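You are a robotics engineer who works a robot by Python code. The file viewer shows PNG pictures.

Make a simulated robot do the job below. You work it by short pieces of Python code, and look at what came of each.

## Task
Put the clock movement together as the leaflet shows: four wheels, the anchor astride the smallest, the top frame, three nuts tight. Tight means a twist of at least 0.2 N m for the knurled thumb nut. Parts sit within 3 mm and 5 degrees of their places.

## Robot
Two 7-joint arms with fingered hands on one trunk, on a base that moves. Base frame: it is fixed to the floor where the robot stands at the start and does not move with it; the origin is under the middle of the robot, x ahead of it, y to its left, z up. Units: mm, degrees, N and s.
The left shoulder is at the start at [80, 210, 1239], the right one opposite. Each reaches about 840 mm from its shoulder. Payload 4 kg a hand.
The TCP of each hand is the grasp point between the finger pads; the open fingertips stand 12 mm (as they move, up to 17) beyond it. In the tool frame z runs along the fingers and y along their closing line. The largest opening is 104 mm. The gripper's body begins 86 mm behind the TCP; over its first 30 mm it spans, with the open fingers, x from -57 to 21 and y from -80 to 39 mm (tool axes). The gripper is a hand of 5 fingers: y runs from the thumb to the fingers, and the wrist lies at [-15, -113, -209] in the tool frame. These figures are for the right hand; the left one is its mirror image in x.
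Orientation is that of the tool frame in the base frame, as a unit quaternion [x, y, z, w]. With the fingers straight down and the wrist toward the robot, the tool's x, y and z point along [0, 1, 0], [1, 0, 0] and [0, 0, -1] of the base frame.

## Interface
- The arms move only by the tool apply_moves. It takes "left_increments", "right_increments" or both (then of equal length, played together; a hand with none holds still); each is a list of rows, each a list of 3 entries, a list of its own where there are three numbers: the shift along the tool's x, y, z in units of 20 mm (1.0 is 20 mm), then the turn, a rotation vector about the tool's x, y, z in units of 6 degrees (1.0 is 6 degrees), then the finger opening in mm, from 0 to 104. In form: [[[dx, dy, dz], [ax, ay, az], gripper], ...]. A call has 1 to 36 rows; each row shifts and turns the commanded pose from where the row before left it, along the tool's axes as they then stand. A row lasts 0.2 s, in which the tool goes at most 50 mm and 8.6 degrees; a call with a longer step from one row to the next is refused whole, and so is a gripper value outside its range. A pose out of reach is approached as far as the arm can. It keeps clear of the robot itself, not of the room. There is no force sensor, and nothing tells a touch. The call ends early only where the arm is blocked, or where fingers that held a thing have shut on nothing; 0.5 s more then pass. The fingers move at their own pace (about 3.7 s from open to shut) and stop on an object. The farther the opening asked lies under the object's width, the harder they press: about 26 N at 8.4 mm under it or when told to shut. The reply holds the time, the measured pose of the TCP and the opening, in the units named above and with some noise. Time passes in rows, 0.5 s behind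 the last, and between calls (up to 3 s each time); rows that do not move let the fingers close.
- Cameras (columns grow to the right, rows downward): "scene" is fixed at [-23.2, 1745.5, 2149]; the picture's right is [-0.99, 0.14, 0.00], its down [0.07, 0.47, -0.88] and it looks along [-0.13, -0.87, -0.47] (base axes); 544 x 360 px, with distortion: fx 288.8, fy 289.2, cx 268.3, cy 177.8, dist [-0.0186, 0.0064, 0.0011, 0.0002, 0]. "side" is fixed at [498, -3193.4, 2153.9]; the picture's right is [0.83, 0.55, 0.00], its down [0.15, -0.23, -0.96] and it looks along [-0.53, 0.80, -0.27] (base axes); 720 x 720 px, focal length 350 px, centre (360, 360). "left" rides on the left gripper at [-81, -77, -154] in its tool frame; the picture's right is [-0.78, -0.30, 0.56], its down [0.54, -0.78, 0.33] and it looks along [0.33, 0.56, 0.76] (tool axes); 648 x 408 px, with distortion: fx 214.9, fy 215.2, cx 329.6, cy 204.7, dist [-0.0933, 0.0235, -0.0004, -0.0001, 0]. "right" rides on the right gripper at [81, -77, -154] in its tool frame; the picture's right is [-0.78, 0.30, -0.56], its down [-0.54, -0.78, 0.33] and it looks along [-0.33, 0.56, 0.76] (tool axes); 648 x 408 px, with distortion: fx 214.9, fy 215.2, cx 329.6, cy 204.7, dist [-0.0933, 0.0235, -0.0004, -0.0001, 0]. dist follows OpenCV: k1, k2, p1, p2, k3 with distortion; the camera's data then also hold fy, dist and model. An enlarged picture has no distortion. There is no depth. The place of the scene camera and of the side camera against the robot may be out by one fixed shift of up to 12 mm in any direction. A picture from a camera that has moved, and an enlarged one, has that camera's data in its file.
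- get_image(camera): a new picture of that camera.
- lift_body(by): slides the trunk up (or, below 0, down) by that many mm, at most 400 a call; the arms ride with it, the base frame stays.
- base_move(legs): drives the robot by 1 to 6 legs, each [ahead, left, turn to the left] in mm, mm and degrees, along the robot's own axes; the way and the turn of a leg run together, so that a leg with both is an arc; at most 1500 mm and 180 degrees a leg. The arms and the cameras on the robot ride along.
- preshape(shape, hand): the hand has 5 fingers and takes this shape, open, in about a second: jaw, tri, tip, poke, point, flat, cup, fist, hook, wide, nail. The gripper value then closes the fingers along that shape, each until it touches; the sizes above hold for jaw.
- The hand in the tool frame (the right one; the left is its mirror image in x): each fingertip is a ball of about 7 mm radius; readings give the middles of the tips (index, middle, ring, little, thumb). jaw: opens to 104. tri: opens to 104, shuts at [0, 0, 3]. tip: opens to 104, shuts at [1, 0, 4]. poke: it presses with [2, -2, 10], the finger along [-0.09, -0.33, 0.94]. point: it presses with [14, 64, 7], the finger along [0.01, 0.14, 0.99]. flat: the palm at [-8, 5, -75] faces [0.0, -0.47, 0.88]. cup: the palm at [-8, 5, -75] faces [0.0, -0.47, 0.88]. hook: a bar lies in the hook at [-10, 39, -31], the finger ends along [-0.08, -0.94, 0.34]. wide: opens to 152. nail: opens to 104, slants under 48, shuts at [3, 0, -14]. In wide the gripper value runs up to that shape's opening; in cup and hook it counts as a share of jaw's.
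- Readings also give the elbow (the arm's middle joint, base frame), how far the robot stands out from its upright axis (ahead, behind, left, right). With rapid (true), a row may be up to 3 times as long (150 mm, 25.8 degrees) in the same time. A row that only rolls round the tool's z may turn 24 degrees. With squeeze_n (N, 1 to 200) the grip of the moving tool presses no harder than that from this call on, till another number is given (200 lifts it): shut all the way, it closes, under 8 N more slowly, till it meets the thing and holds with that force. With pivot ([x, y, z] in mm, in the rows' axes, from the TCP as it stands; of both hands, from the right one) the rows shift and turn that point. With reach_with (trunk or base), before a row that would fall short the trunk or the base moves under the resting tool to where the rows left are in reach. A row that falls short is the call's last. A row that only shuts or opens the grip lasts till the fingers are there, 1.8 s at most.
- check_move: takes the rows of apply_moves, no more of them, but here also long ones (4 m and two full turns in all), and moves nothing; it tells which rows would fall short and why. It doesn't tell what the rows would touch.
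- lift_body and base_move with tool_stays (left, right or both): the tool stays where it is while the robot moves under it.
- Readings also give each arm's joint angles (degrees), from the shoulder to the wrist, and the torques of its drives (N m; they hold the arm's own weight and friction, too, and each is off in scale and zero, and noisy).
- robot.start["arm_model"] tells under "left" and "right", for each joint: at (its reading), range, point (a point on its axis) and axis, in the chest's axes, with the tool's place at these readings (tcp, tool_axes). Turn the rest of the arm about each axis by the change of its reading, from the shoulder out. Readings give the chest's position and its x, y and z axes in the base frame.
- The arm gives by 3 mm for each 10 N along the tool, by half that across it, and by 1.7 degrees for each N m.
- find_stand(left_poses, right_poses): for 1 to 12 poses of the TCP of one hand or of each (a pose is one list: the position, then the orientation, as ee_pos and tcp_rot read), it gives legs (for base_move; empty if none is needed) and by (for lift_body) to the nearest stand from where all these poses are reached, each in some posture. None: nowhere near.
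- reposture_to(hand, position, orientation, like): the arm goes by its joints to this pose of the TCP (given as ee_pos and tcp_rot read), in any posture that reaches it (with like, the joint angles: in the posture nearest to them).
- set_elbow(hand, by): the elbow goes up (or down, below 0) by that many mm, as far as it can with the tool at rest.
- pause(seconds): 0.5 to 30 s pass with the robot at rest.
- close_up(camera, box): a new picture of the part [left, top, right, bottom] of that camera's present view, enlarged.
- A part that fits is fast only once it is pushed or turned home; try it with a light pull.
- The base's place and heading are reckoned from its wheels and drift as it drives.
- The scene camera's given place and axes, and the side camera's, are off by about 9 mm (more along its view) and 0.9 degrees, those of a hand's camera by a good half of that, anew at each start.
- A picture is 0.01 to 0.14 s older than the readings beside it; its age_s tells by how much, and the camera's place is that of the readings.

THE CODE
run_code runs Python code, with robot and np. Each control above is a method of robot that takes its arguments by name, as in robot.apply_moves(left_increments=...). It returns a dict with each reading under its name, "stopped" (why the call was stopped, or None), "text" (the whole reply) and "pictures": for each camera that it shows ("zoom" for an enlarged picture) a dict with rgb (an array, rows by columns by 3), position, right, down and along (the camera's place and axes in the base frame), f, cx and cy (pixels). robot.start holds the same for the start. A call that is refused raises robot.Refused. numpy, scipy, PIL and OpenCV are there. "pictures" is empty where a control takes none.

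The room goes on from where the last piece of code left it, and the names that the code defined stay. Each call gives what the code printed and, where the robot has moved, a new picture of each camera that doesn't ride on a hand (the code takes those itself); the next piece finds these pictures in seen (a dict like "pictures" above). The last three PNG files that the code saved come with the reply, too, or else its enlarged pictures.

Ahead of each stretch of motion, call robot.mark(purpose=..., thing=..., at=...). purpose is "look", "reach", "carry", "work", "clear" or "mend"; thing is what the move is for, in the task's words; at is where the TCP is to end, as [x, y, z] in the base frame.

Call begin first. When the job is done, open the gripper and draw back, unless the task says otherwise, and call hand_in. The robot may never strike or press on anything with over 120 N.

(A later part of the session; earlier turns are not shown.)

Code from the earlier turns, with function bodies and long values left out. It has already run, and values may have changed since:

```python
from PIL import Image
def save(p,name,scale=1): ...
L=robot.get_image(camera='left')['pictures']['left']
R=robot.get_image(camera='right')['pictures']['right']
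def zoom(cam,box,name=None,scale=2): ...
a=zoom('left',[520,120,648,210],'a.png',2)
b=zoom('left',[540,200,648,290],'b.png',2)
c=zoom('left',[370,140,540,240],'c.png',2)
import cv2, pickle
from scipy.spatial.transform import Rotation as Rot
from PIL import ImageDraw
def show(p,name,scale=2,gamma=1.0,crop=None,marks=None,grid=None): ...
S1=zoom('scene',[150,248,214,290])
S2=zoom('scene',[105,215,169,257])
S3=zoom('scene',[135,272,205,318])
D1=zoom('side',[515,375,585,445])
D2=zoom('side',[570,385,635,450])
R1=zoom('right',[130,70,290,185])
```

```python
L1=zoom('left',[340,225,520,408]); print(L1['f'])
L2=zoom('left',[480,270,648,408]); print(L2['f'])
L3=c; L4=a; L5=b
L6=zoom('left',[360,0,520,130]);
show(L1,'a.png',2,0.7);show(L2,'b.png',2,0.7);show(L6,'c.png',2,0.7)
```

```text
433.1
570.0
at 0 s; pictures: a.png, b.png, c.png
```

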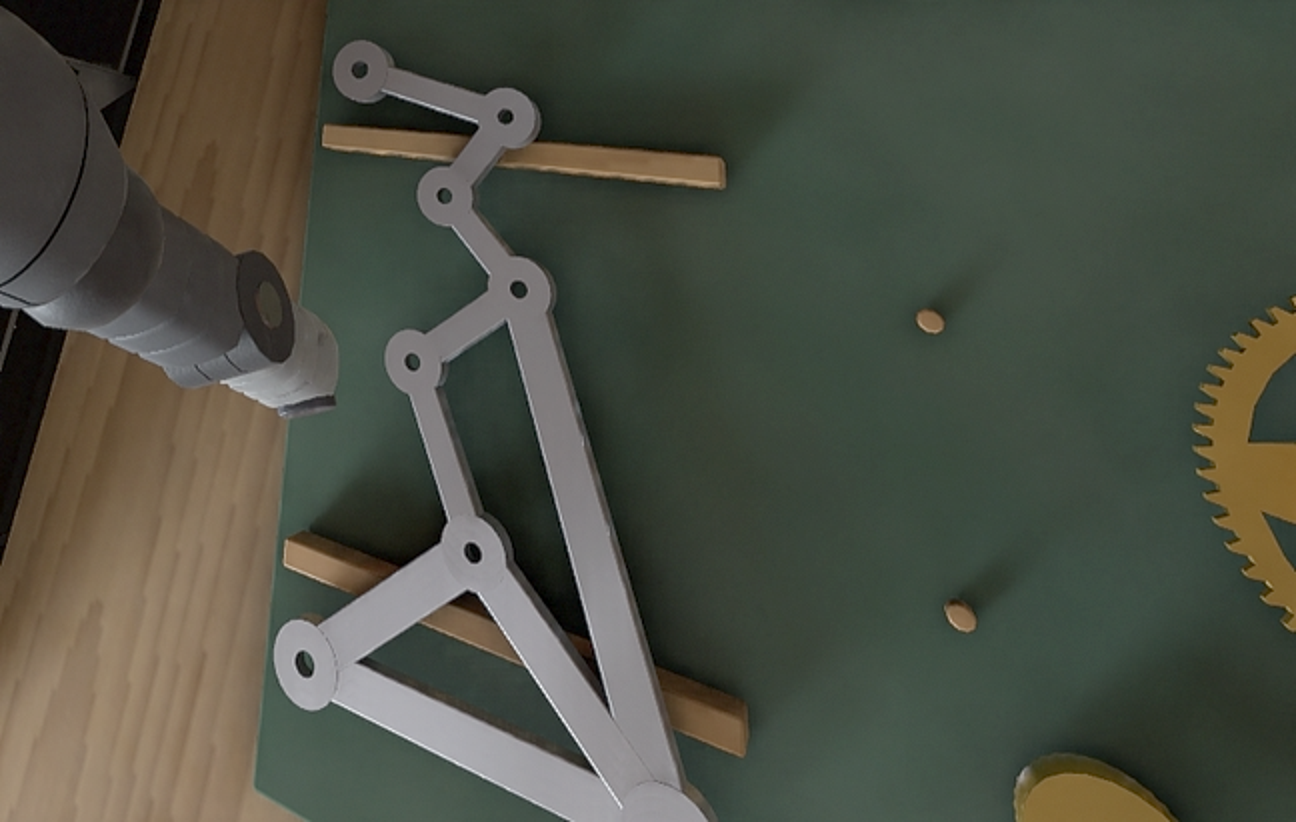

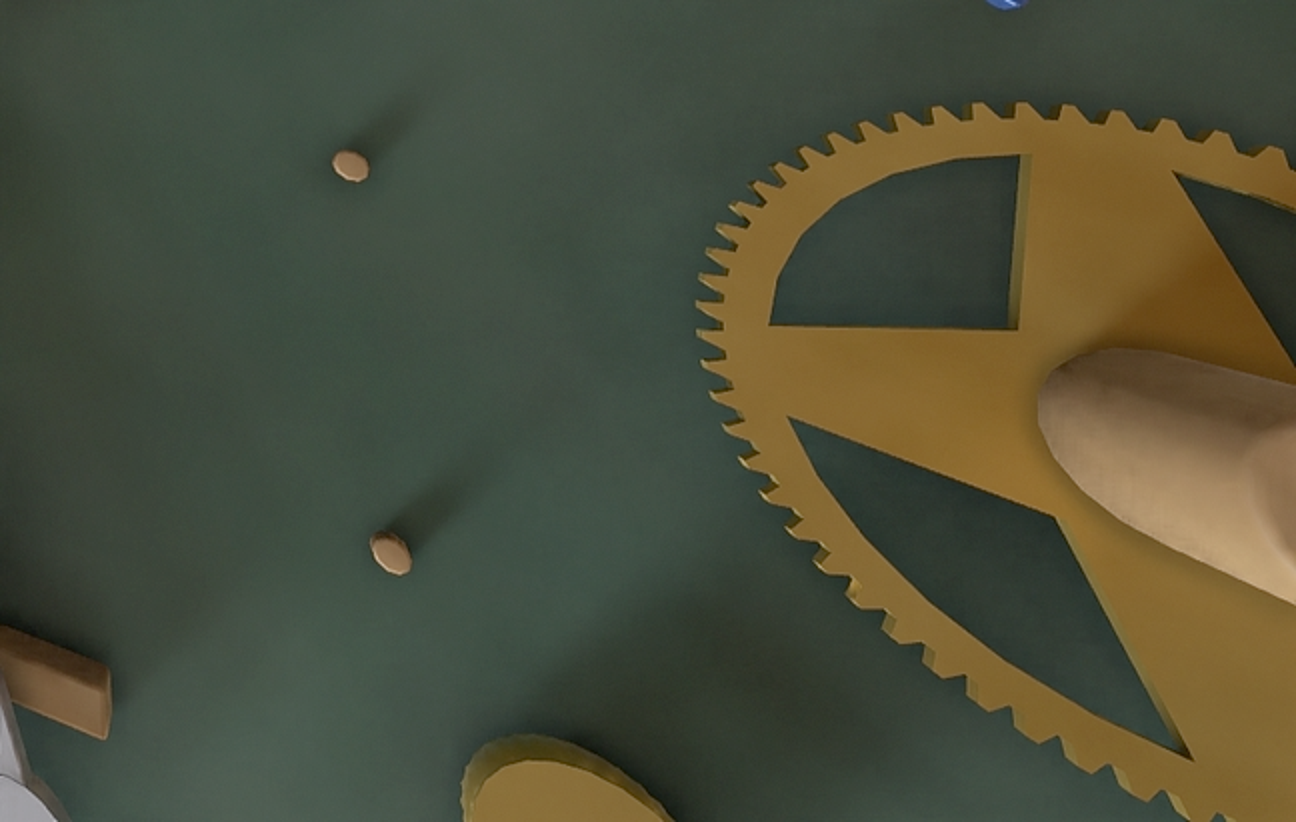

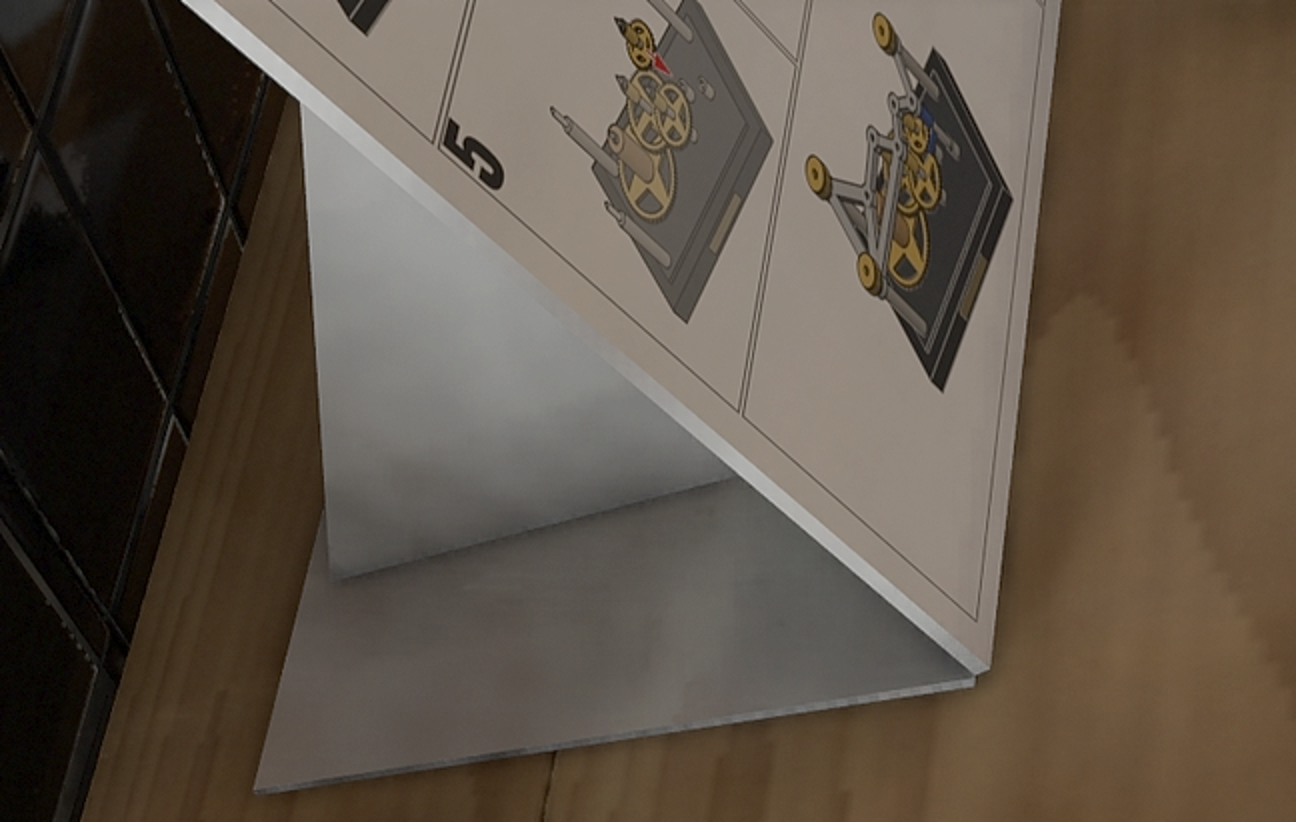

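```python
from scipy.optimize import least_squares
def camR(p):
    M=np.array([p['right'],p['down'],p['along']]).T
    u,s,vt=np.linalg.svd(M); return u@vt
OBS=[] # (cam, viewid, pic, name, u, v, sigma)
def addobs(cam,view,p,scale,d,crop=(0,0),sig=0.6):
    meta={k:v for k,v in p.items() if k!='rgb'}
    for n,(x,y) in d.items(): OBS.append((cam,view,meta,n,x/scale-.5+crop[0],y/scale-.5+crop[1],sig))
addobs('scene','s',S1,2.5,dict(W1=(812,327),W3=(1091,419),AN=(611,246),N1=(46,684),N3=(928,706),G1=(615,682),G2=(796,747),G3=(983,812),F5=(247,872)))
addobs('scene','s',S2,2.5,dict(B5=(480,372),B4=(480,426),B3=(585,410),B2=(553,488),B1=(690,497),PC=(266,274),PA=(850,291),PB=(596,453),Cbl=(648,689),Cfl=(954,481),Cfr=(581,293),Cbr=(275,484)))
addobs('scene','s',S3,2.5,dict(N1=(336,161),N2=(281,295),N3=(1140,181),FC=(363,452),F5=(518,332),F4=(547,406),F3=(666,370),F2=(667,480),F1=(838,471),FB=(854,653),FA=(1061,390),G1=(855,159),G2=(1020,218),G3=(1190,278)))
addobs('side','d',D1,1.7,dict(W3=(406,349),AN=(677,458),W4=(797,507),N1=(999,567),N2=(1018,537),FC=(951,473)))
addobs('side','d',D2,1.7,dict(B1=(447,802),B2=(575,841),B3=(574,878),B4=(669,896),B5=(693,931),PA=(301,624),PB=(472,597),PC=(849,775),N1=(40,421),N2=(61,390),Cfl=(226,789),Cfr=(641,1004),Cbr=(862,968),LFbl=(130,582),LFbr=(982,1000)))
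addobs('right','r0',R1,2,dict(B1=(535,457),B2=(684,392),B3=(812,482),B4=(862,414),B5=(962,463),PB=(246,74),PA=(386,456),PC=(1005,171),Cbl=(218,290),Cfl=(361,696),Cfr=(1079,620),LFbr=(907,221)))
addobs('left','l0',L1,2,dict(FC=(359,69),F5=(505,116),F4=(444,195),F3=(518,289),F2=(412,361),F1=(472,552),FB=(304,663),G1=(930,321),G2=(961,616)))
addobs('left','l0',L3,2,dict(N1=(438,349),N2=(194,470)))
addobs('left','l0',L4,2,dict(W4=(1096,220)))
addobs('left','l0',L6,2,dict(LFbl=(990,668)))
LEVELS=[['B1','B2','B3','B4','B5'],['PA','PB','PC'],['Cbl','Cfl','Cfr','Cbr'],['N1','N2','N3'],['G1','G2','G3'],['F1','F2','F3','F4','F5','FA','FB','FC'],['W1','W2','W3','W4','AN'],['LFbl','LFbr']]
CAMS=['scene','side','left','right']
CORR={c:np.zeros(6) for c in CAMS}; VC={}; PTS={}
def campose(cam,p,view=None,corr=None,vc=None):
    c=CORR[cam] if corr is None else corr
    if vc is None: vc=VC.get(view,np.zeros(6))
    c=c+vc
    Rm=camR(p); return p['position']+Rm@c[:3], Rm@Rot.from_rotvec(np.radians(c[3:])).as_matrix()
def ray(cam,p,u,v,view=None):
    o,Rm=campose(cam,p,view)
    if 'dist' in p:
        K=np.array([[p['f'],0,p['cx']],[0,p['fy'],p['cy']],[0,0,1]])
        x,y=cv2.undistortPointsIter(np.array([[[u,v]]],float),K,p['dist'],None,None,(3,100,1e-8))[0,0]
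    else: x,y=(u-p['cx'])/p['f'],(v-p['cy'])/p['f']
    d=Rm@np.array([x,y,1]); return o,d/np.linalg.norm(d)
def proj(cam,p,X,view=None):
    o,Rm=campose(cam,p,view); q=(np.atleast_2d(X)-o)@Rm
    if 'dist' in p:
        K=np.array([[p['f'],0,p['cx']],[0,p['fy'],p['cy']],[0,0,1]])
        uv=cv2.projectPoints(q.astype(float),np.zeros(3),np.zeros(3),K,p['dist'])[0][:,0]
    else: uv=q[:,:2]/q[:,2:]*p['f']+[p['cx'],p['cy']]
    return uv if np.ndim(X)>1 else uv[0]
def tri(rays):
    A=np.zeros((3,3));b=np.zeros(3)
    for o,d in rays:
        M=np.eye(3)-np.outer(d,d);A+=M;b+=M@o
    return np.linalg.solve(A,b)
def onz(cam,p,u,v,z,view=None):
    o,d=ray(cam,p,u,v,view); return o+d*(z-o[2])/d[2]
def BA(verbose=True):
    names=sorted({o[3] for o in OBS if len({q[1] for q in OBS if q[3]==o[3]})>1})
    obs=[o for o in OBS if o[3] in names]
    views=sorted({o[1] for o in obs if o[0] in('left','right')})
    P0=[PTS[n] if n in PTS else tri([ray(o[0],o[2],o[4],o[5]) for o in obs if o[3]==n]) for n in names]
    x0=np.concatenate([np.concatenate([CORR[c] for c in CAMS]),np.zeros(6*len(views)),np.ravel(P0)])
    nv=24+6*len(views)
    Rs=np.array([camR(o[2]) for o in obs]); Os=np.array([o[2]['position'] for o in obs])
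    ci=np.array([CAMS.index(o[0]) for o in obs]); vi=np.array([views.index(o[1]) if o[1] in views else len(views) for o in obs]); pi=np.array([names.index(o[3]) for o in obs])
    F=np.array([o[2]['f'] for o in obs]); UV=np.array([[o[4]-o[2]['cx'],o[5]-o[2]['cy']] for o in obs]); SG=np.array([o[6] for o in obs])
    pri=np.array([[9,9,14,.6,.6,.6]]*2+[[3.5,3.5,4.5,.35,.35,.35]]*2)
    def f(x):
        C=x[:24].reshape(4,6);V=np.vstack([x[24:nv].reshape(-1,6),np.zeros(6)]);P=x[nv:].reshape(-1,3)
        c=C[ci]+V[vi]
        q=np.einsum('nij,ni->nj',Rs,P[pi]-Os)-c[:,:3]
        q=Rot.from_rotvec(np.radians(c[:,3:])).inv().apply(q)
        r=[((q[:,:2]/q[:,2:]*F[:,None]-UV)/SG[:,None]).ravel(),(C/pri).ravel(),(V[:-1]/VSIG).ravel()]
        for lv in LEVELS:
            z=np.array([P[names.index(n),2] for n in lv if n in names])
            if len(z)>1: r.append((z-z.mean())/0.1)
        return np.concatenate(r)
    s=least_squares(f,x0,loss='soft_l1',f_scale=2,x_scale='jac')
    x=s.x; cov=np.linalg.inv(s.jac.T@s.jac); sd=np.sqrt(np.diag(cov))
    for i,c in enumerate(CAMS): CORR[c]=x[6*i:6*i+6]
    for i,v in enumerate(views): VC[v]=x[24+6*i:30+6*i]
    for i,n in enumerate(names): PTS[n]=x[nv+3*i:nv+3*i+3]
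    res=s.fun[:2*len(obs)].reshape(-1,2)
    print('rms',np.sqrt((res**2).mean()),[(o[1],o[3],r.round(1)) for o,r in zip(obs,res) if np.abs(r).max()>2.5])
    if verbose:
        for i,c in enumerate(CAMS): print(c,CORR[c],sd[6*i:6*i+6])
        for v in views: print(v,VC[v])
        for i,n in enumerate(names): print(n,PTS[n],sd[nv+3*i:nv+3*i+3])
VSIG=np.array([.4,.4,.4,.08,.08,.08])
BA()
rs=[robot.get_image(camera='left') for i in range(6)]
print(rs[0].keys())
for r in rs: p=r['pictures']['left']; print(p['position'],p['along']*100, r.get('left_ee_pos'))
```

```text
rms 0.4030155175901594 []
scene [-0.32 -6.03  8.67 -0.44 -0.    0.92] [5.53 5.45 7.31 0.15 0.14 0.13]
side [ 2.56  0.03  1.4  -0.42  0.2  -0.13] [ 7.84  7.3  11.27  0.09  0.13  0.13]
left [-0.41  5.48  0.43 -0.16  0.01  0.56] [2.82 3.29 3.2  0.2  0.26 0.19]
right [ 3.35 -1.45  2.79  0.1   0.25  0.1 ] [3.19 2.69 3.18 0.19 0.23 0.18]
l0 [-0.01  0.06  0.   -0.01  0.    0.02]
r0 [ 0.04 -0.02  0.02  0.    0.01  0.01]
AN [340.79 341.72 868.61] [3.04 3.18 3.27]
B1 [667.74  31.63 822.81] [3.21 3.1  3.3 ]
B2 [714.54  19.21 822.83] [3.27 3.14 3.3 ]
B3 [714.19 -21.47 822.83] [3.28 3.14 3.3 ]
B4 [747.62 -18.48 822.84] [3.32 3.18 3.3 ]
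B5 [755.68 -49.36 822.82] [3.34 3.19 3.3 ]
Cbl [665.17 111.92 809.92] [3.23 3.17 3.31]
Cbr [816.7  -16.69 809.89] [3.43 3.28 3.31]
Cfl [588.01  21.58 809.94] [3.13 3.04 3.31]
Cfr [ 739.63 -106.53  809.94] [3.34 3.22 3.31]
F1 [325.28 575.99 816.45] [3.2  3.42 3.42]
F2 [373.62 570.95 816.44] [3.19 3.41 3.42]
F3 [379.69 531.05 816.45] [3.16 3.33 3.42]
F4 [412.34 538.86 816.46] [3.17 3.35 3.42]
F5 [425.22 509.72 816.46] [3.16 3.3  3.42]
FB [313.45 639.04 816.44] [3.26 3.57 3.42]
FC [462.85 546.86 816.46] [3.2  3.37 3.42]
G1 [338.01 444.89 801.84] [3.12 3.22 3.46]
G2 [285.24 476.76 801.83] [3.15 3.26 3.46]
LFbl [541.71 292.62 790.65] [3.13 3.23 3.4 ]
LFbr [862.46  22.9  790.64] [3.52 3.43 3.4 ]
N1 [493.81 428.72 811.79] [3.14 3.21 3.42]
N2 [499.85 479.42 811.78] [3.17 3.27 3.42]
PA [603.27  22.97 893.94] [3.09 2.98 3.19]
PB [665.26  96.   893.97] [3.17 3.08 3.19]
PC [798.12 -18.5  893.97] [3.38 3.18 3.19]
W3 [198.18 433.57 868.59] [3.12 3.35 3.27]
W4 [400.58 304.35 868.59] [3.01 3.17 3.27]
dict_keys(['stopped', 'text', 'taken', 'pictures'])
[ 354.9  454.5 1100.1] [ 55.58  33.31 -76.16] None
[ 354.9  454.5 1100.1] [ 55.58  33.31 -76.16] None
[ 354.9  454.5 1100.1] [ 55.58  33.31 -76.16] None
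[ 354.9  454.5 1100.1] [ 55.58  33.31 -76.16] None
[ 354.9  454.5 1100.1] [ 55.58  33.31 -76.16] None
[ 354.9  454.5 1100.1] [ 55.58  33.31 -76.16] None
at 0 s; pictures: none, as the robot has not moved
```

```python
e=PTS['Cfr']-PTS['Cfl']; print('plate dir',np.degrees(np.arctan2(e[1],e[0])))
e=PTS['LFbr']-PTS['LFbl']; print('leaflet dir',np.degrees(np.arctan2(e[1],e[0])))
H0=50.
U=np.array([np.sin(np.radians(H0)),-np.cos(np.radians(H0)),0]);N=np.array([np.cos(np.radians(H0)),np.sin(np.radians(H0)),0]);Z=np.array([0,0,1.])
def un(P): return np.array([P@U,P@N,P[2]])
def xy(u,n,z): return u*U+n*N+z*Z
for nm,(x,y),z in [('tab corner',(647,345),787),('edge',(0,487),787),('edge',(300,420),787),('base',(165,635),250),('base',(300,672),250),('base',(322,800),250),('base',(0,682),250),('base',(165,635),300),('base',(300,672),300),('base',(322,800),300),('base',(0,682),300),('leg foot',(490,467),0),('fridge foot',(553,487),0)]:
    P=onz('right',R,x/2,y/2,z,'r0'); print(nm,P,un(P),np.hypot(*P[:2]))
for nm,p,s,(x,y),z in [('W1',S1,2.5,(812,327),868.6),('N3',S1,2.5,(928,706),811.8),('FA',S3,2.5,(1061,390),816.45)]:
    PTS[nm]=onz('scene',p,x/s-.5,y/s-.5,z); print(nm,PTS[nm])
PTS['W2']=onz('left',L3,880/2-.5,285/2-.5,868.6,'l0')
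for n in sorted(PTS): print(n,un(PTS[n]))
a=zoom('scene',[90,200,300,360],'a.png',2.5)
b=zoom('side',[440,400,620,560],'b.png',1.5)
```

```text
plate dir -40.19579285939924
leaflet dir -40.06089081184055
tab corner [ 816.26 -251.56  787.  ] [786.99 331.98 787.  ] 854.1465141317808
edge [406.55  91.17 787.  ] [252.84 331.16 787.  ] 416.64821573071265
edge [519.27  -0.47 787.  ] [398.09 333.42 787.  ] 519.2733961795408
base [274.12  81.31 250.  ] [157.73 238.49 250.  ] 285.9285781133236
base [ 281.16 -105.1   250.  ] [282.94 100.22 250.  ] 300.1613364828256
base [ 138.02 -236.4   250.  ] [257.68 -92.38 250.  ] 273.73929446149015
base [200.26 174.72 250.  ] [ 41.1  262.57 250.  ] 265.76262860830474
base [282.03  71.16 300.  ] [170.3 235.8 300. ] 290.8664456030028
base [ 288.7  -105.55  300.  ] [289.   104.72 300.  ] 307.3868425822283
base [ 153.   -230.02  300.  ] [265.06 -77.86 300.  ] 276.25863245357124
base [212.   159.72 300.  ] [ 59.74 258.62 300.  ] 265.43192140628105
leg foot [ 820.82 -231.05    0.  ] [777.3  350.62   0.  ] 852.72046247066
fridge foot [ 859.89 -418.18    0.  ] [927.52 232.38   0.  ] 956.1853565847827
W1 [279.62 384.38 868.6 ]
N3 [247.94 477.37 811.8 ]
FA [263.94 557.48 816.45]
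AN [ 41.4  480.83 868.61]
B1 [491.19 453.45 822.81]
B2 [535.02 474.01 822.83]
B3 [560.91 442.62 822.83]
B4 [584.59 466.41 822.84]
B5 [610.61 447.93 822.82]
Cbl [437.61 513.3  809.92]
Cbr [636.36 512.17 809.89]
Cfl [436.57 394.5  809.94]
Cfr [635.06 393.82 809.94]
F1 [-121.06  650.32  816.45]
F2 [-80.79 677.53 816.44]
F3 [-50.49 650.87 816.45]
F4 [-30.5  677.83 816.46]
F5 [ -1.9  663.8  816.46]
FA [-156.15  596.72  816.45]
FB [-170.65  691.01  816.44]
FC [  3.05 716.43 816.46]
G1 [-27.04 558.07 801.84]
G2 [-87.95 548.56 801.83]
LFbl [226.88 572.36 790.65]
LFbr [645.97 571.92 790.64]
N1 [102.71 645.83 811.79]
N2 [ 74.74 688.55 811.78]
N3 [-116.92  525.06  811.8 ]
PA [447.37 405.37 893.94]
PB [447.91 501.17 893.97]
PC [623.29 498.85 893.97]
W1 [-32.87 474.18 868.6 ]
W2 [ 87.51 578.5  868.6 ]
W3 [-126.87  459.52  868.59]
W4 [111.23 490.63 868.59]
at 0 s; pictures: a.png, b.png
```

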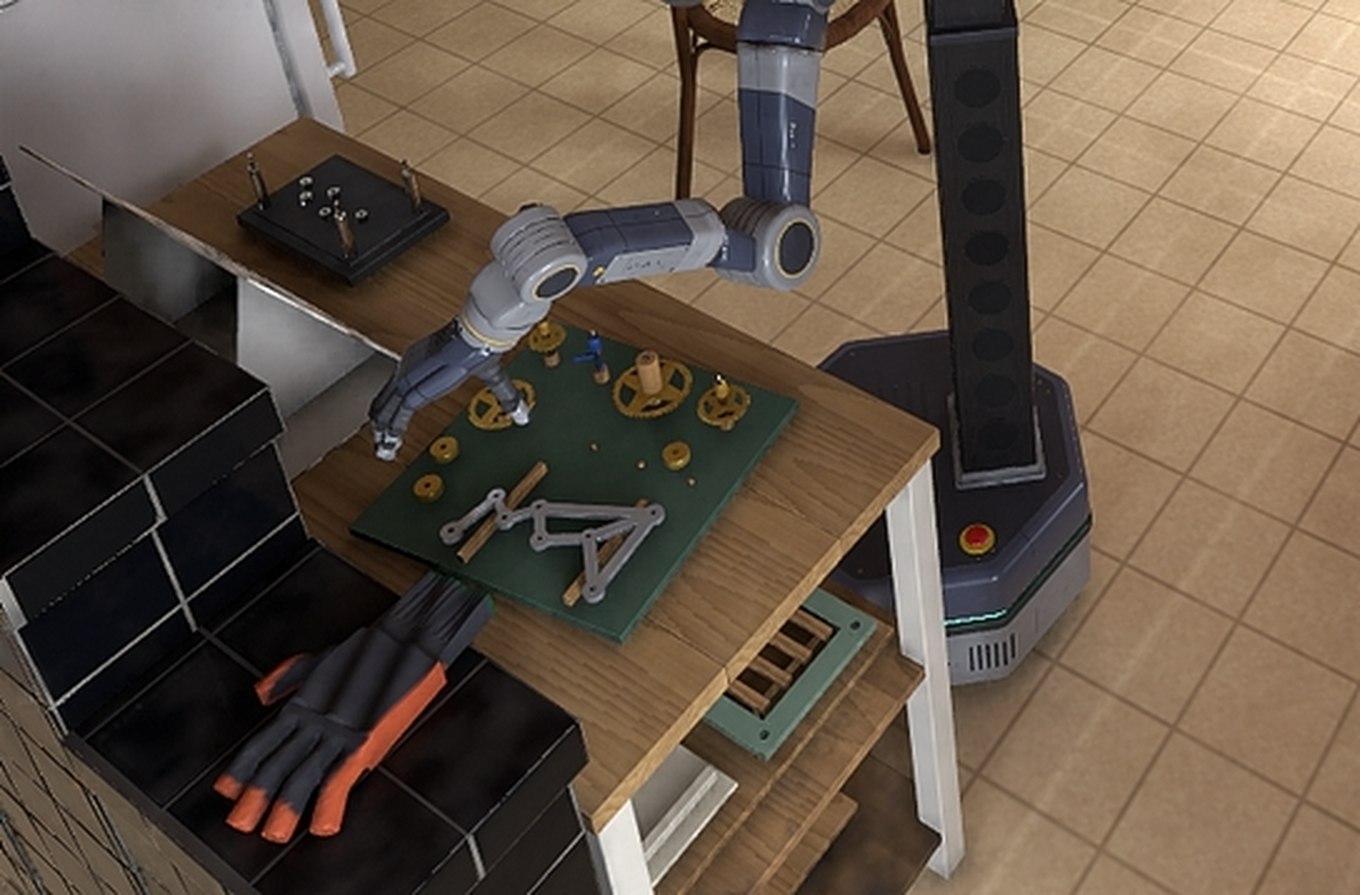

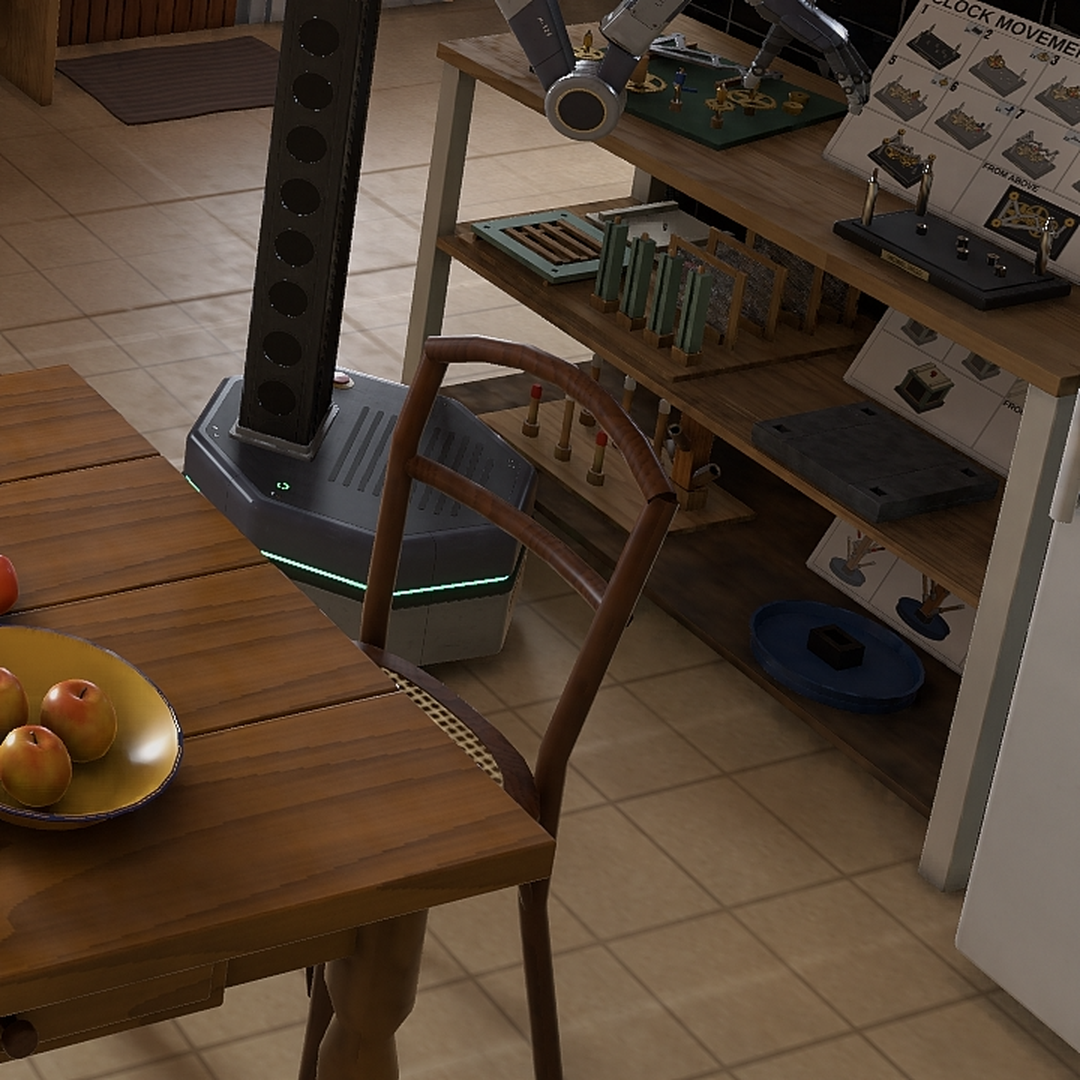

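```python
AM=robot.start['arm_model']
def fk(hand,q,pts=False):
    m=AM[hand]; Rm=np.eye(3); t=np.zeros(3); J=[]
    for i in range(7):
        ax=np.array(m['axis'][i]);ax=ax/np.linalg.norm(ax);p=np.array(m['point'][i])
        J.append(Rm@p+t)
        r=Rot.from_rotvec(ax*np.radians(q[i]-m['at'][i])).as_matrix()
        t=t+Rm@(p-r@p); Rm=Rm@r
    T=Rm@np.array(m['tool_axes']).T
    return (Rm@np.array(m['tcp'])+t,T,np.array(J)) if pts else (Rm@np.array(m['tcp'])+t,T)
def Rz(a): return Rot.from_euler('z',a,degrees=True).as_matrix()
RD=np.array([[0,1,0],[1,0,0],[0,0,-1.]]).T
def Rtool(h): return Rz(H0+h)@RD   # heading h relative to bench normal
def ik(hand,P,Rt,chest,hd,q0=None):
    m=AM[hand]; lo,hi=np.array(m['range']).T
    Pc=Rz(hd).T@(P-chest); Rc=Rz(hd).T@Rt
    if q0 is None: q0=np.clip(np.array(m['at']),lo+5,hi-5)
    def f(q):
        p,T=fk(hand,q)
        return np.concatenate([p-Pc,Rot.from_matrix(T@Rc.T).as_rotvec()*300,1.0*((q-(lo+hi)/2)/((hi-lo)/2))**3])
    s=least_squares(f,np.clip(q0,lo+1.1,hi-1.1),bounds=(lo+1,hi-1),max_nfev=60)
    J=fk(hand,s.x,True)[2]
    return s.x,np.linalg.norm(s.fun[:6]),Rz(hd)@J[3]+chest
for ch,hd in [(xy(50,0,1238),50),(xy(100,0,1238),50)]:
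  print(un(ch),hd)
  for n,z,hs in [('W1',862,[0,20]),('W2',855,[0]),('W3',855,[0,30]),('W4',855,[0]),('AN',855,[-75,-40,0]),('F1',818,[0,30]),('N2',810,[0]),('N3',810,[20]),('B1',870,[0]),('B4',870,[0,20]),('B5',870,[-35,0,50]),('B2',880,[22]),('PA',892,[-100,-60,0,60,90]),('PB',892,[-100,-60,0,60,90]),('PC',892,[-100,-60,0,40,60])]:
    for h in hs:
        P=PTS[n].copy();P[2]=z
        q,e,el=ik('right',P,Rtool(h),ch,hd); print(n,h,q.round(0),round(e,1),un(el).round(0))
```

```text
[  50.    0. 1238.] 50
W1 0 [-26.  29. -26.  81. -16. -83.  51.] 0.0 [212. 197. 967.]
W1 20 [-23.  25. -22.  85.  -6. -75.  26.] 0.0 [225. 183. 959.]
W2 0 [-15.  31. -12.  74. -10. -71.  27.] 0.0 [231. 210. 970.]
W3 0 [-40.  40. -27.  63. -16. -82.  63.] 0.0 [153. 221. 997.]
W3 30 [-28.  35. -31.  71.   0. -69.  30.] 0.0 [194. 224. 984.]
W4 0 [-22.  14.  -3.  96. -14. -76.  24.] 0.0 [242. 128. 942.]
AN -75 [ -61.   48.   42.   54.  -67. -101.   98.] 0.0 [  67.  169. 1028.]
AN -40 [-58.  31.  24.  75. -48. -92.  69.] 0.0 [137. 145. 973.]
AN 0 [-18.  20. -22.  90. -16. -80.  39.] 0.0 [242. 160. 950.]
F1 0 [-37.  69. -59.   3.  25. -43.  59.] 22.8 [ 108.  308. 1121.]
F1 30 [-32.  68. -47.   3.  42. -33.   7.] 12.0 [ 129.  318. 1116.]
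N2 0 [-15.  53. -13.  29.  -7. -48.  30.] 0.0 [ 205.  298. 1042.]
N3 20 [-33.  41. -21.  51.  -7. -59.  35.] 0.0 [167. 233. 998.]
B1 0 [ 36.  21.   9.  91.  22. -84. -42.] 0.0 [310. 152. 951.]
B4 0 [ 36.  36.  24.  71.  17. -85. -57.] 0.0 [350. 214. 985.]
B4 20 [ 63.  43. -20.  60.  47. -84. -64.] 0.0 [ 433.  157. 1005.]
B5 -35 [ 25.  31.  33.  81.  -2. -73. -25.] 0.0 [312. 210. 973.]
B5 0 [ 38.  39.  28.  68.  15. -86. -62.] 0.0 [361. 220. 993.]
B5 50 [ 66.  61. -40.  32.  71. -91. -97.] 0.0 [ 499.  169. 1079.]
B2 22 [ 58.  37. -17.  70.  43. -88. -60.] 0.0 [406. 160. 988.]
PA -100 [-25.  26.  49.  97. -56. -98.  61.] 0.1 [196. 181. 963.]
PA -60 [-24.  12.  49. 111. -28. -85.  27.] 0.0 [227. 116. 942.]
PA 0 [ 49.  12.  -6. 107.  25. -89. -36.] 0.0 [293. 103. 940.]
PA 60 [ 82.  43. -59.  81.  74. -96. -75.] 0.0 [ 460.   90. 1013.]
PA 90 [  75.   58.  -72.   68.   90. -100.  -99.] 0.0 [ 509.  125. 1075.]
PB -100 [-18.  43.  47.  74. -66. -90.  67.] 0.0 [ 186.  260. 1011.]
PB -60 [ -7.  26.  29.  91. -34. -83.  31.] 0.0 [238. 193. 962.]
PB 0 [ 24.  25.  12.  90.  16. -84. -33.] 0.0 [302. 178. 958.]
PB 60 [ 62.  53. -51.  60.  75. -89. -76.] 0.0 [ 471.  174. 1046.]
PB 90 [  52.   64.  -57.   41.   84. -100. -106.] 0.0 [ 479.  227. 1095.]
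PC -100 [ 12.  52.  41.  56. -62. -77.  56.] 0.0 [ 294.  302. 1042.]
PC -60 [ 24.  39.  23.  71. -24. -71.  13.] 0.0 [324. 241. 994.]
PC 0 [ 52.  45.  -3.  58.  30. -79. -49.] 0.0 [ 420.  199. 1013.]
PC 40 [ 55.  65. -11.  23.  47. -88. -92.] 0.0 [ 478.  227. 1094.]
PC 60 [  52.   76.  -37.    3.   71.  -91. -113.] 14.0 [ 495.  245. 1150.]
[ 100.    0. 1238.] 50
W1 0 [-34.  35. -24.  71. -17. -83.  56.] 0.0 [228. 213. 983.]
W1 20 [-29.  31. -23.  76.  -7. -74.  33.] 0.0 [249. 205. 973.]
W2 0 [-20.  35. -14.  68. -12. -71.  34.] 0.0 [262. 224. 981.]
W3 0 [-46.  48. -26.  49. -15. -79.  68.] 0.0 [ 163.  231. 1026.]
W3 30 [-39.  42. -24.  60.  -3. -66.  33.] 0.0 [ 200.  226. 1002.]
W4 0 [-27.  18.  -6.  91. -18. -78.  32.] 0.0 [279. 146. 947.]
AN -75 [-65.  59.  58.  41. -83. -95. 105.] 0.0 [  75.  171. 1077.]
AN -40 [-59.  38.  21.  65. -49. -93.  75.] 0.0 [163. 158. 989.]
AN 0 [-20.  27. -30.  83. -15. -82.  49.] 0.0 [279. 193. 963.]
F1 0 [-40.  69. -68.   3.  31. -43.  63.] 49.3 [ 145.  302. 1126.]
F1 30 [-36.  69. -61.   3.  50. -31.  15.] 36.0 [ 164.  313. 1122.]
N2 0 [-21.  60. -16.  17.  -8. -45.  38.] 0.0 [ 225.  312. 1071.]
N3 20 [-36.  51. -35.  37.   1. -55.  46.] 0.0 [ 191.  265. 1036.]
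B1 0 [ 35.  15.   2.  98.  21. -83. -34.] 0.0 [344. 126. 943.]
B4 0 [ 38.  28.  13.  81.  22. -84. -48.] 0.0 [383. 179. 964.]
B4 20 [ 51.  34.  -4.  72.  36. -90. -63.] 0.0 [430. 172. 979.]
B5 -35 [ 20.  24.  30.  89.  -2. -75. -17.] 0.0 [337. 182. 957.]
B5 0 [ 36.  30.  21.  79.  20. -87. -54.] 0.0 [385. 191. 970.]
B5 50 [ 66.  51. -34.  50.  63. -94. -88.] 0.0 [ 519.  156. 1035.]
B2 22 [ 53.  31. -15.  80.  39. -89. -55.] 0.0 [424. 155. 970.]
PA -100 [ -37.   26.   53.   99.  -60. -102.   66.] 0.1 [225. 166. 964.]
PA -60 [-44.  10.  59. 113. -33. -89.  35.] 0.0 [269.  97. 941.]
PA 0 [ 41.   6.  -6. 113.  21. -88. -30.] 0.0 [319.  84. 938.]
PA 60 [ 79.  35. -55.  90.  67. -98. -69.] 0.0 [476.  94. 987.]
PA 90 [ 74.  53. -71.  77.  87. -99. -91.] 0.0 [ 543.  124. 1053.]
PB -100 [-25.  43.  48.  75. -67. -94.  71.] 0.0 [ 215.  246. 1009.]
PB -60 [-25.  28.  43.  93. -42. -83.  34.] 0.1 [246. 187. 966.]
PB 0 [ 24.  20.   2.  96.  15. -83. -24.] 0.0 [345. 156. 950.]
PB 60 [ 58.  46. -47.  69.  68. -90. -70.] 0.0 [ 496.  173. 1021.]
PB 90 [ 52.  59. -56.  51.  82. -99. -97.] 0.0 [ 518.  220. 1072.]
PC -100 [  3.  48.  43.  63. -63. -81.  58.] 0.0 [ 309.  292. 1028.]
PC -60 [ 16.  34.  24.  79. -26. -75.  18.] 0.0 [346. 227. 980.]
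PC 0 [ 42.  38.   8.  70.  22. -83. -47.] 0.0 [424. 206. 991.]
PC 40 [ 53.  54. -10.  43.  45. -93. -83.] 0.0 [ 497.  214. 1045.]
PC 60 [  55.   67.  -38.   23.   71.  -93. -101.] 0.0 [ 540.  221. 1107.]
at 0 s; pictures: none, as the robot has not moved
```

```python
def onn(cam,p,u,v,n,view=None):
    o,d=ray(cam,p,u,v,view); return o+d*(n-o@N)/(d@N)
print('table back-left',un(onz('scene',a,592/2.5,820/2.5,787)))
print('table front-left',un(onz('scene',a,938/2.5,428/2.5,787)))
for n in (790,810): print('counter corner',un(onn('scene',a,580/2.5,720/2.5,n)),un(onn('scene',a,268/2.5,385/2.5,n)))
for z in (880,920,950,980): print('cuff',un(onz('scene',a,488/2.5,595/2.5,z)),un(onz('scene',a,430/2.5,572/2.5,z)))
print('leaflet top right',un(tri([ray('scene',a,21/2.5,147/2.5),(PTS['LFbr'],N*0.5+Z*0.866)])))
o,d=ray('side',D2,472/1.7,42/1.7); P=o+d*(226.9-o@U)/(d@U); print('leaflet top left',un(P))
D3=zoom('side',[545,350,615,420]); 
mk=[list(proj('side',D3,onz('scene',a,x/2.5,y/2.5,z)))+[z] for z in (880,920,950,980) for x,y in((488,595),(430,572))]
show(D3,'a.png',1.7,0.6,marks=mk)
mk=[list(proj('left',L,onz('scene',a,x/2.5,y/2.5,z)))+[z] for z in (880,920,950,980) for x,y in((488,595),(430,572))]
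show(L,'b.png',2,0.6,marks=mk)
```

```text
table back-left [-322.55  841.7   787.  ]
table front-left [-323.22  339.33  787.  ]
counter corner [-257.43  790.    807.6 ] [ 101.8   790.   1030.77]
counter corner [-290.92  810.    858.9 ] [  54.59  810.   1073.54]
cuff [-139.14  774.89  880.  ] [-72.68 785.74 880.  ]
cuff [-170.47  791.85  920.  ] [-106.1   802.36  920.  ]
cuff [-193.97  804.57  950.  ] [-131.17  814.82  950.  ]
cuff [-217.46  817.29  980.  ] [-156.23  827.28  980.  ]
leaflet top right [ 645.98  719.48 1046.47]
leaflet top left [ 226.9   719.94 1050.13]
at 0 s; pictures: a.png, b.png
```

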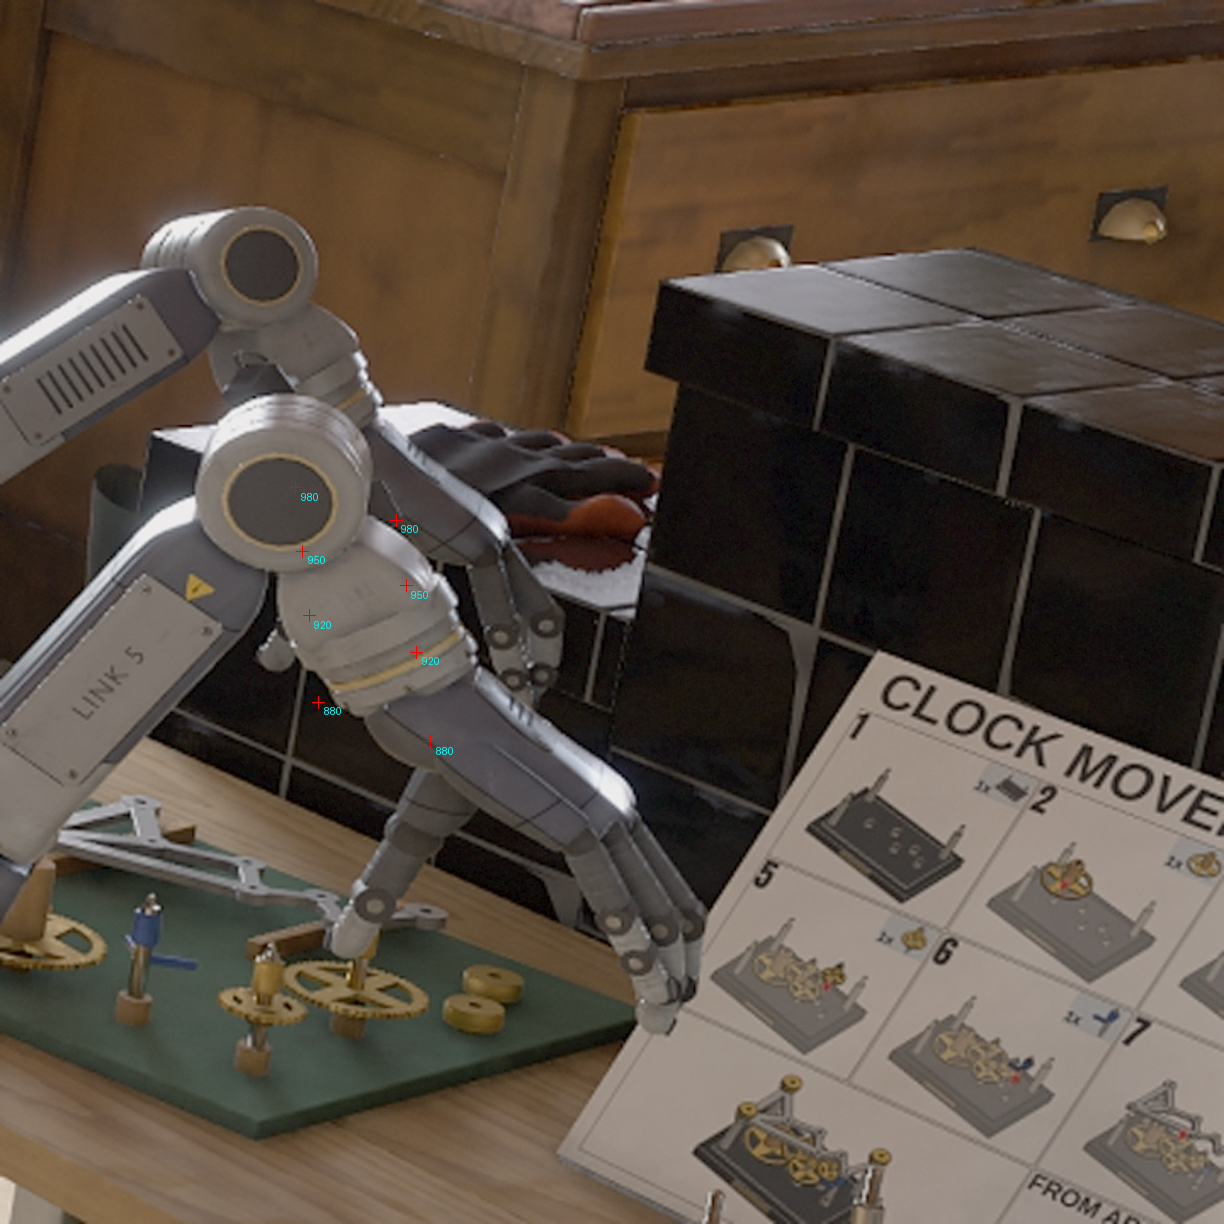

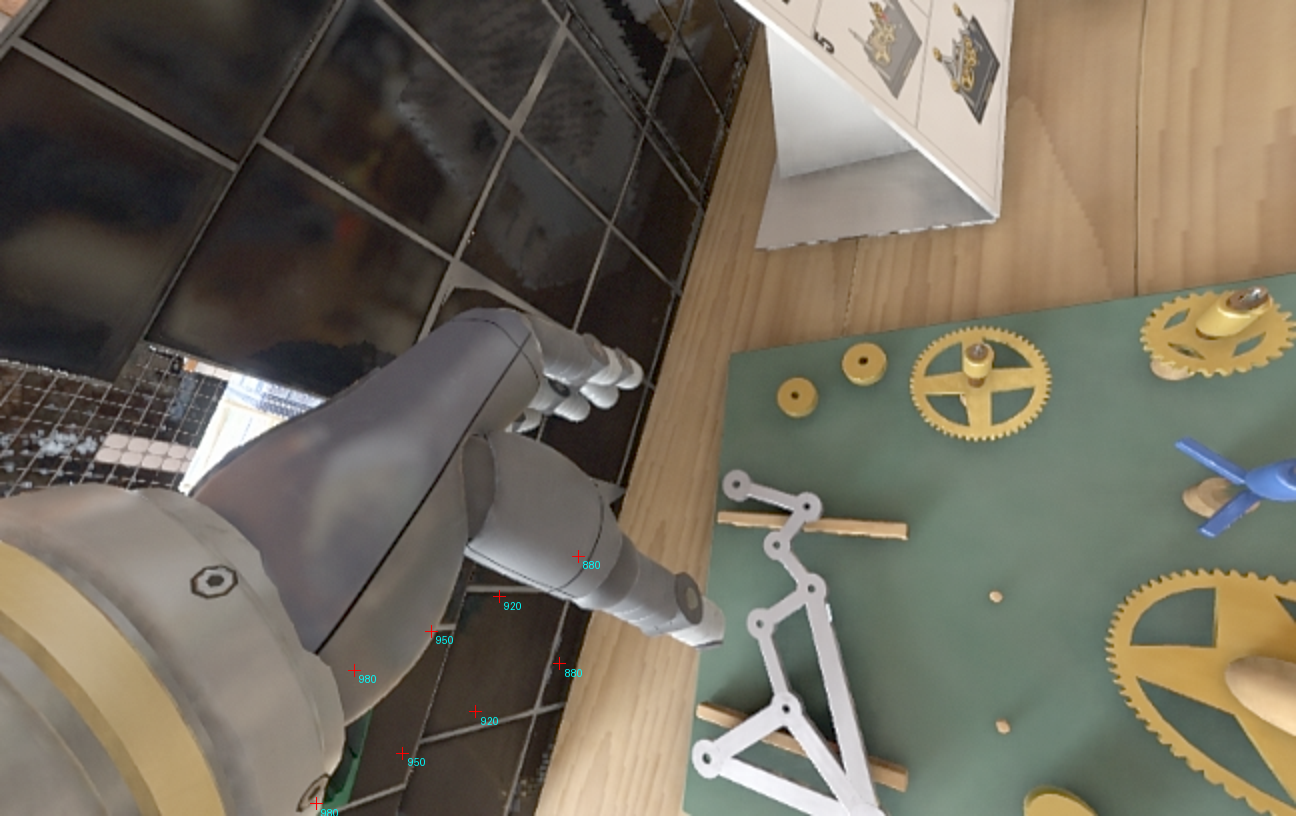

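```python
import time
t=time.time()
SIZE=dict(scene=(544,360),side=(720,720),left=(648,408),right=(648,408))
def pic(cam): return robot.get_image(camera=cam)['pictures'][cam]
def zoomat(cam,P,mag=6,full=None,view=None):
    if full is None: full=pic(cam)
    u,v=proj(cam,full,P,view); W,H=SIZE[cam]; w,h=W/mag,H/mag
    x0=np.clip(u-w/2,0,W-w);y0=np.clip(v-h/2,0,H-h)
    return zoom(cam,[round(x0),round(y0),round(x0+w),round(y0+h)])
FA_=zoom('right',[155,42,231,96]); show(FA_,'a.png',2,0.6)
FB_=zoom('right',[0,10,108,84]); show(FB_,'b.png',2,0.6)
R0={n:zoomat('right',PTS[n],6,R,'r0') for n in ('B1','B4','PB','PC')}
L0={n:zoomat('left',PTS[n],6,L,'l0') for n in ('F5','F3','F1','W2','N1')}
show(R0['B4'],'c.png',2,0.6)
print(time.time()-t)
```

```text
7.070285797119141
at 0 s; pictures: a.png, b.png, c.png
```

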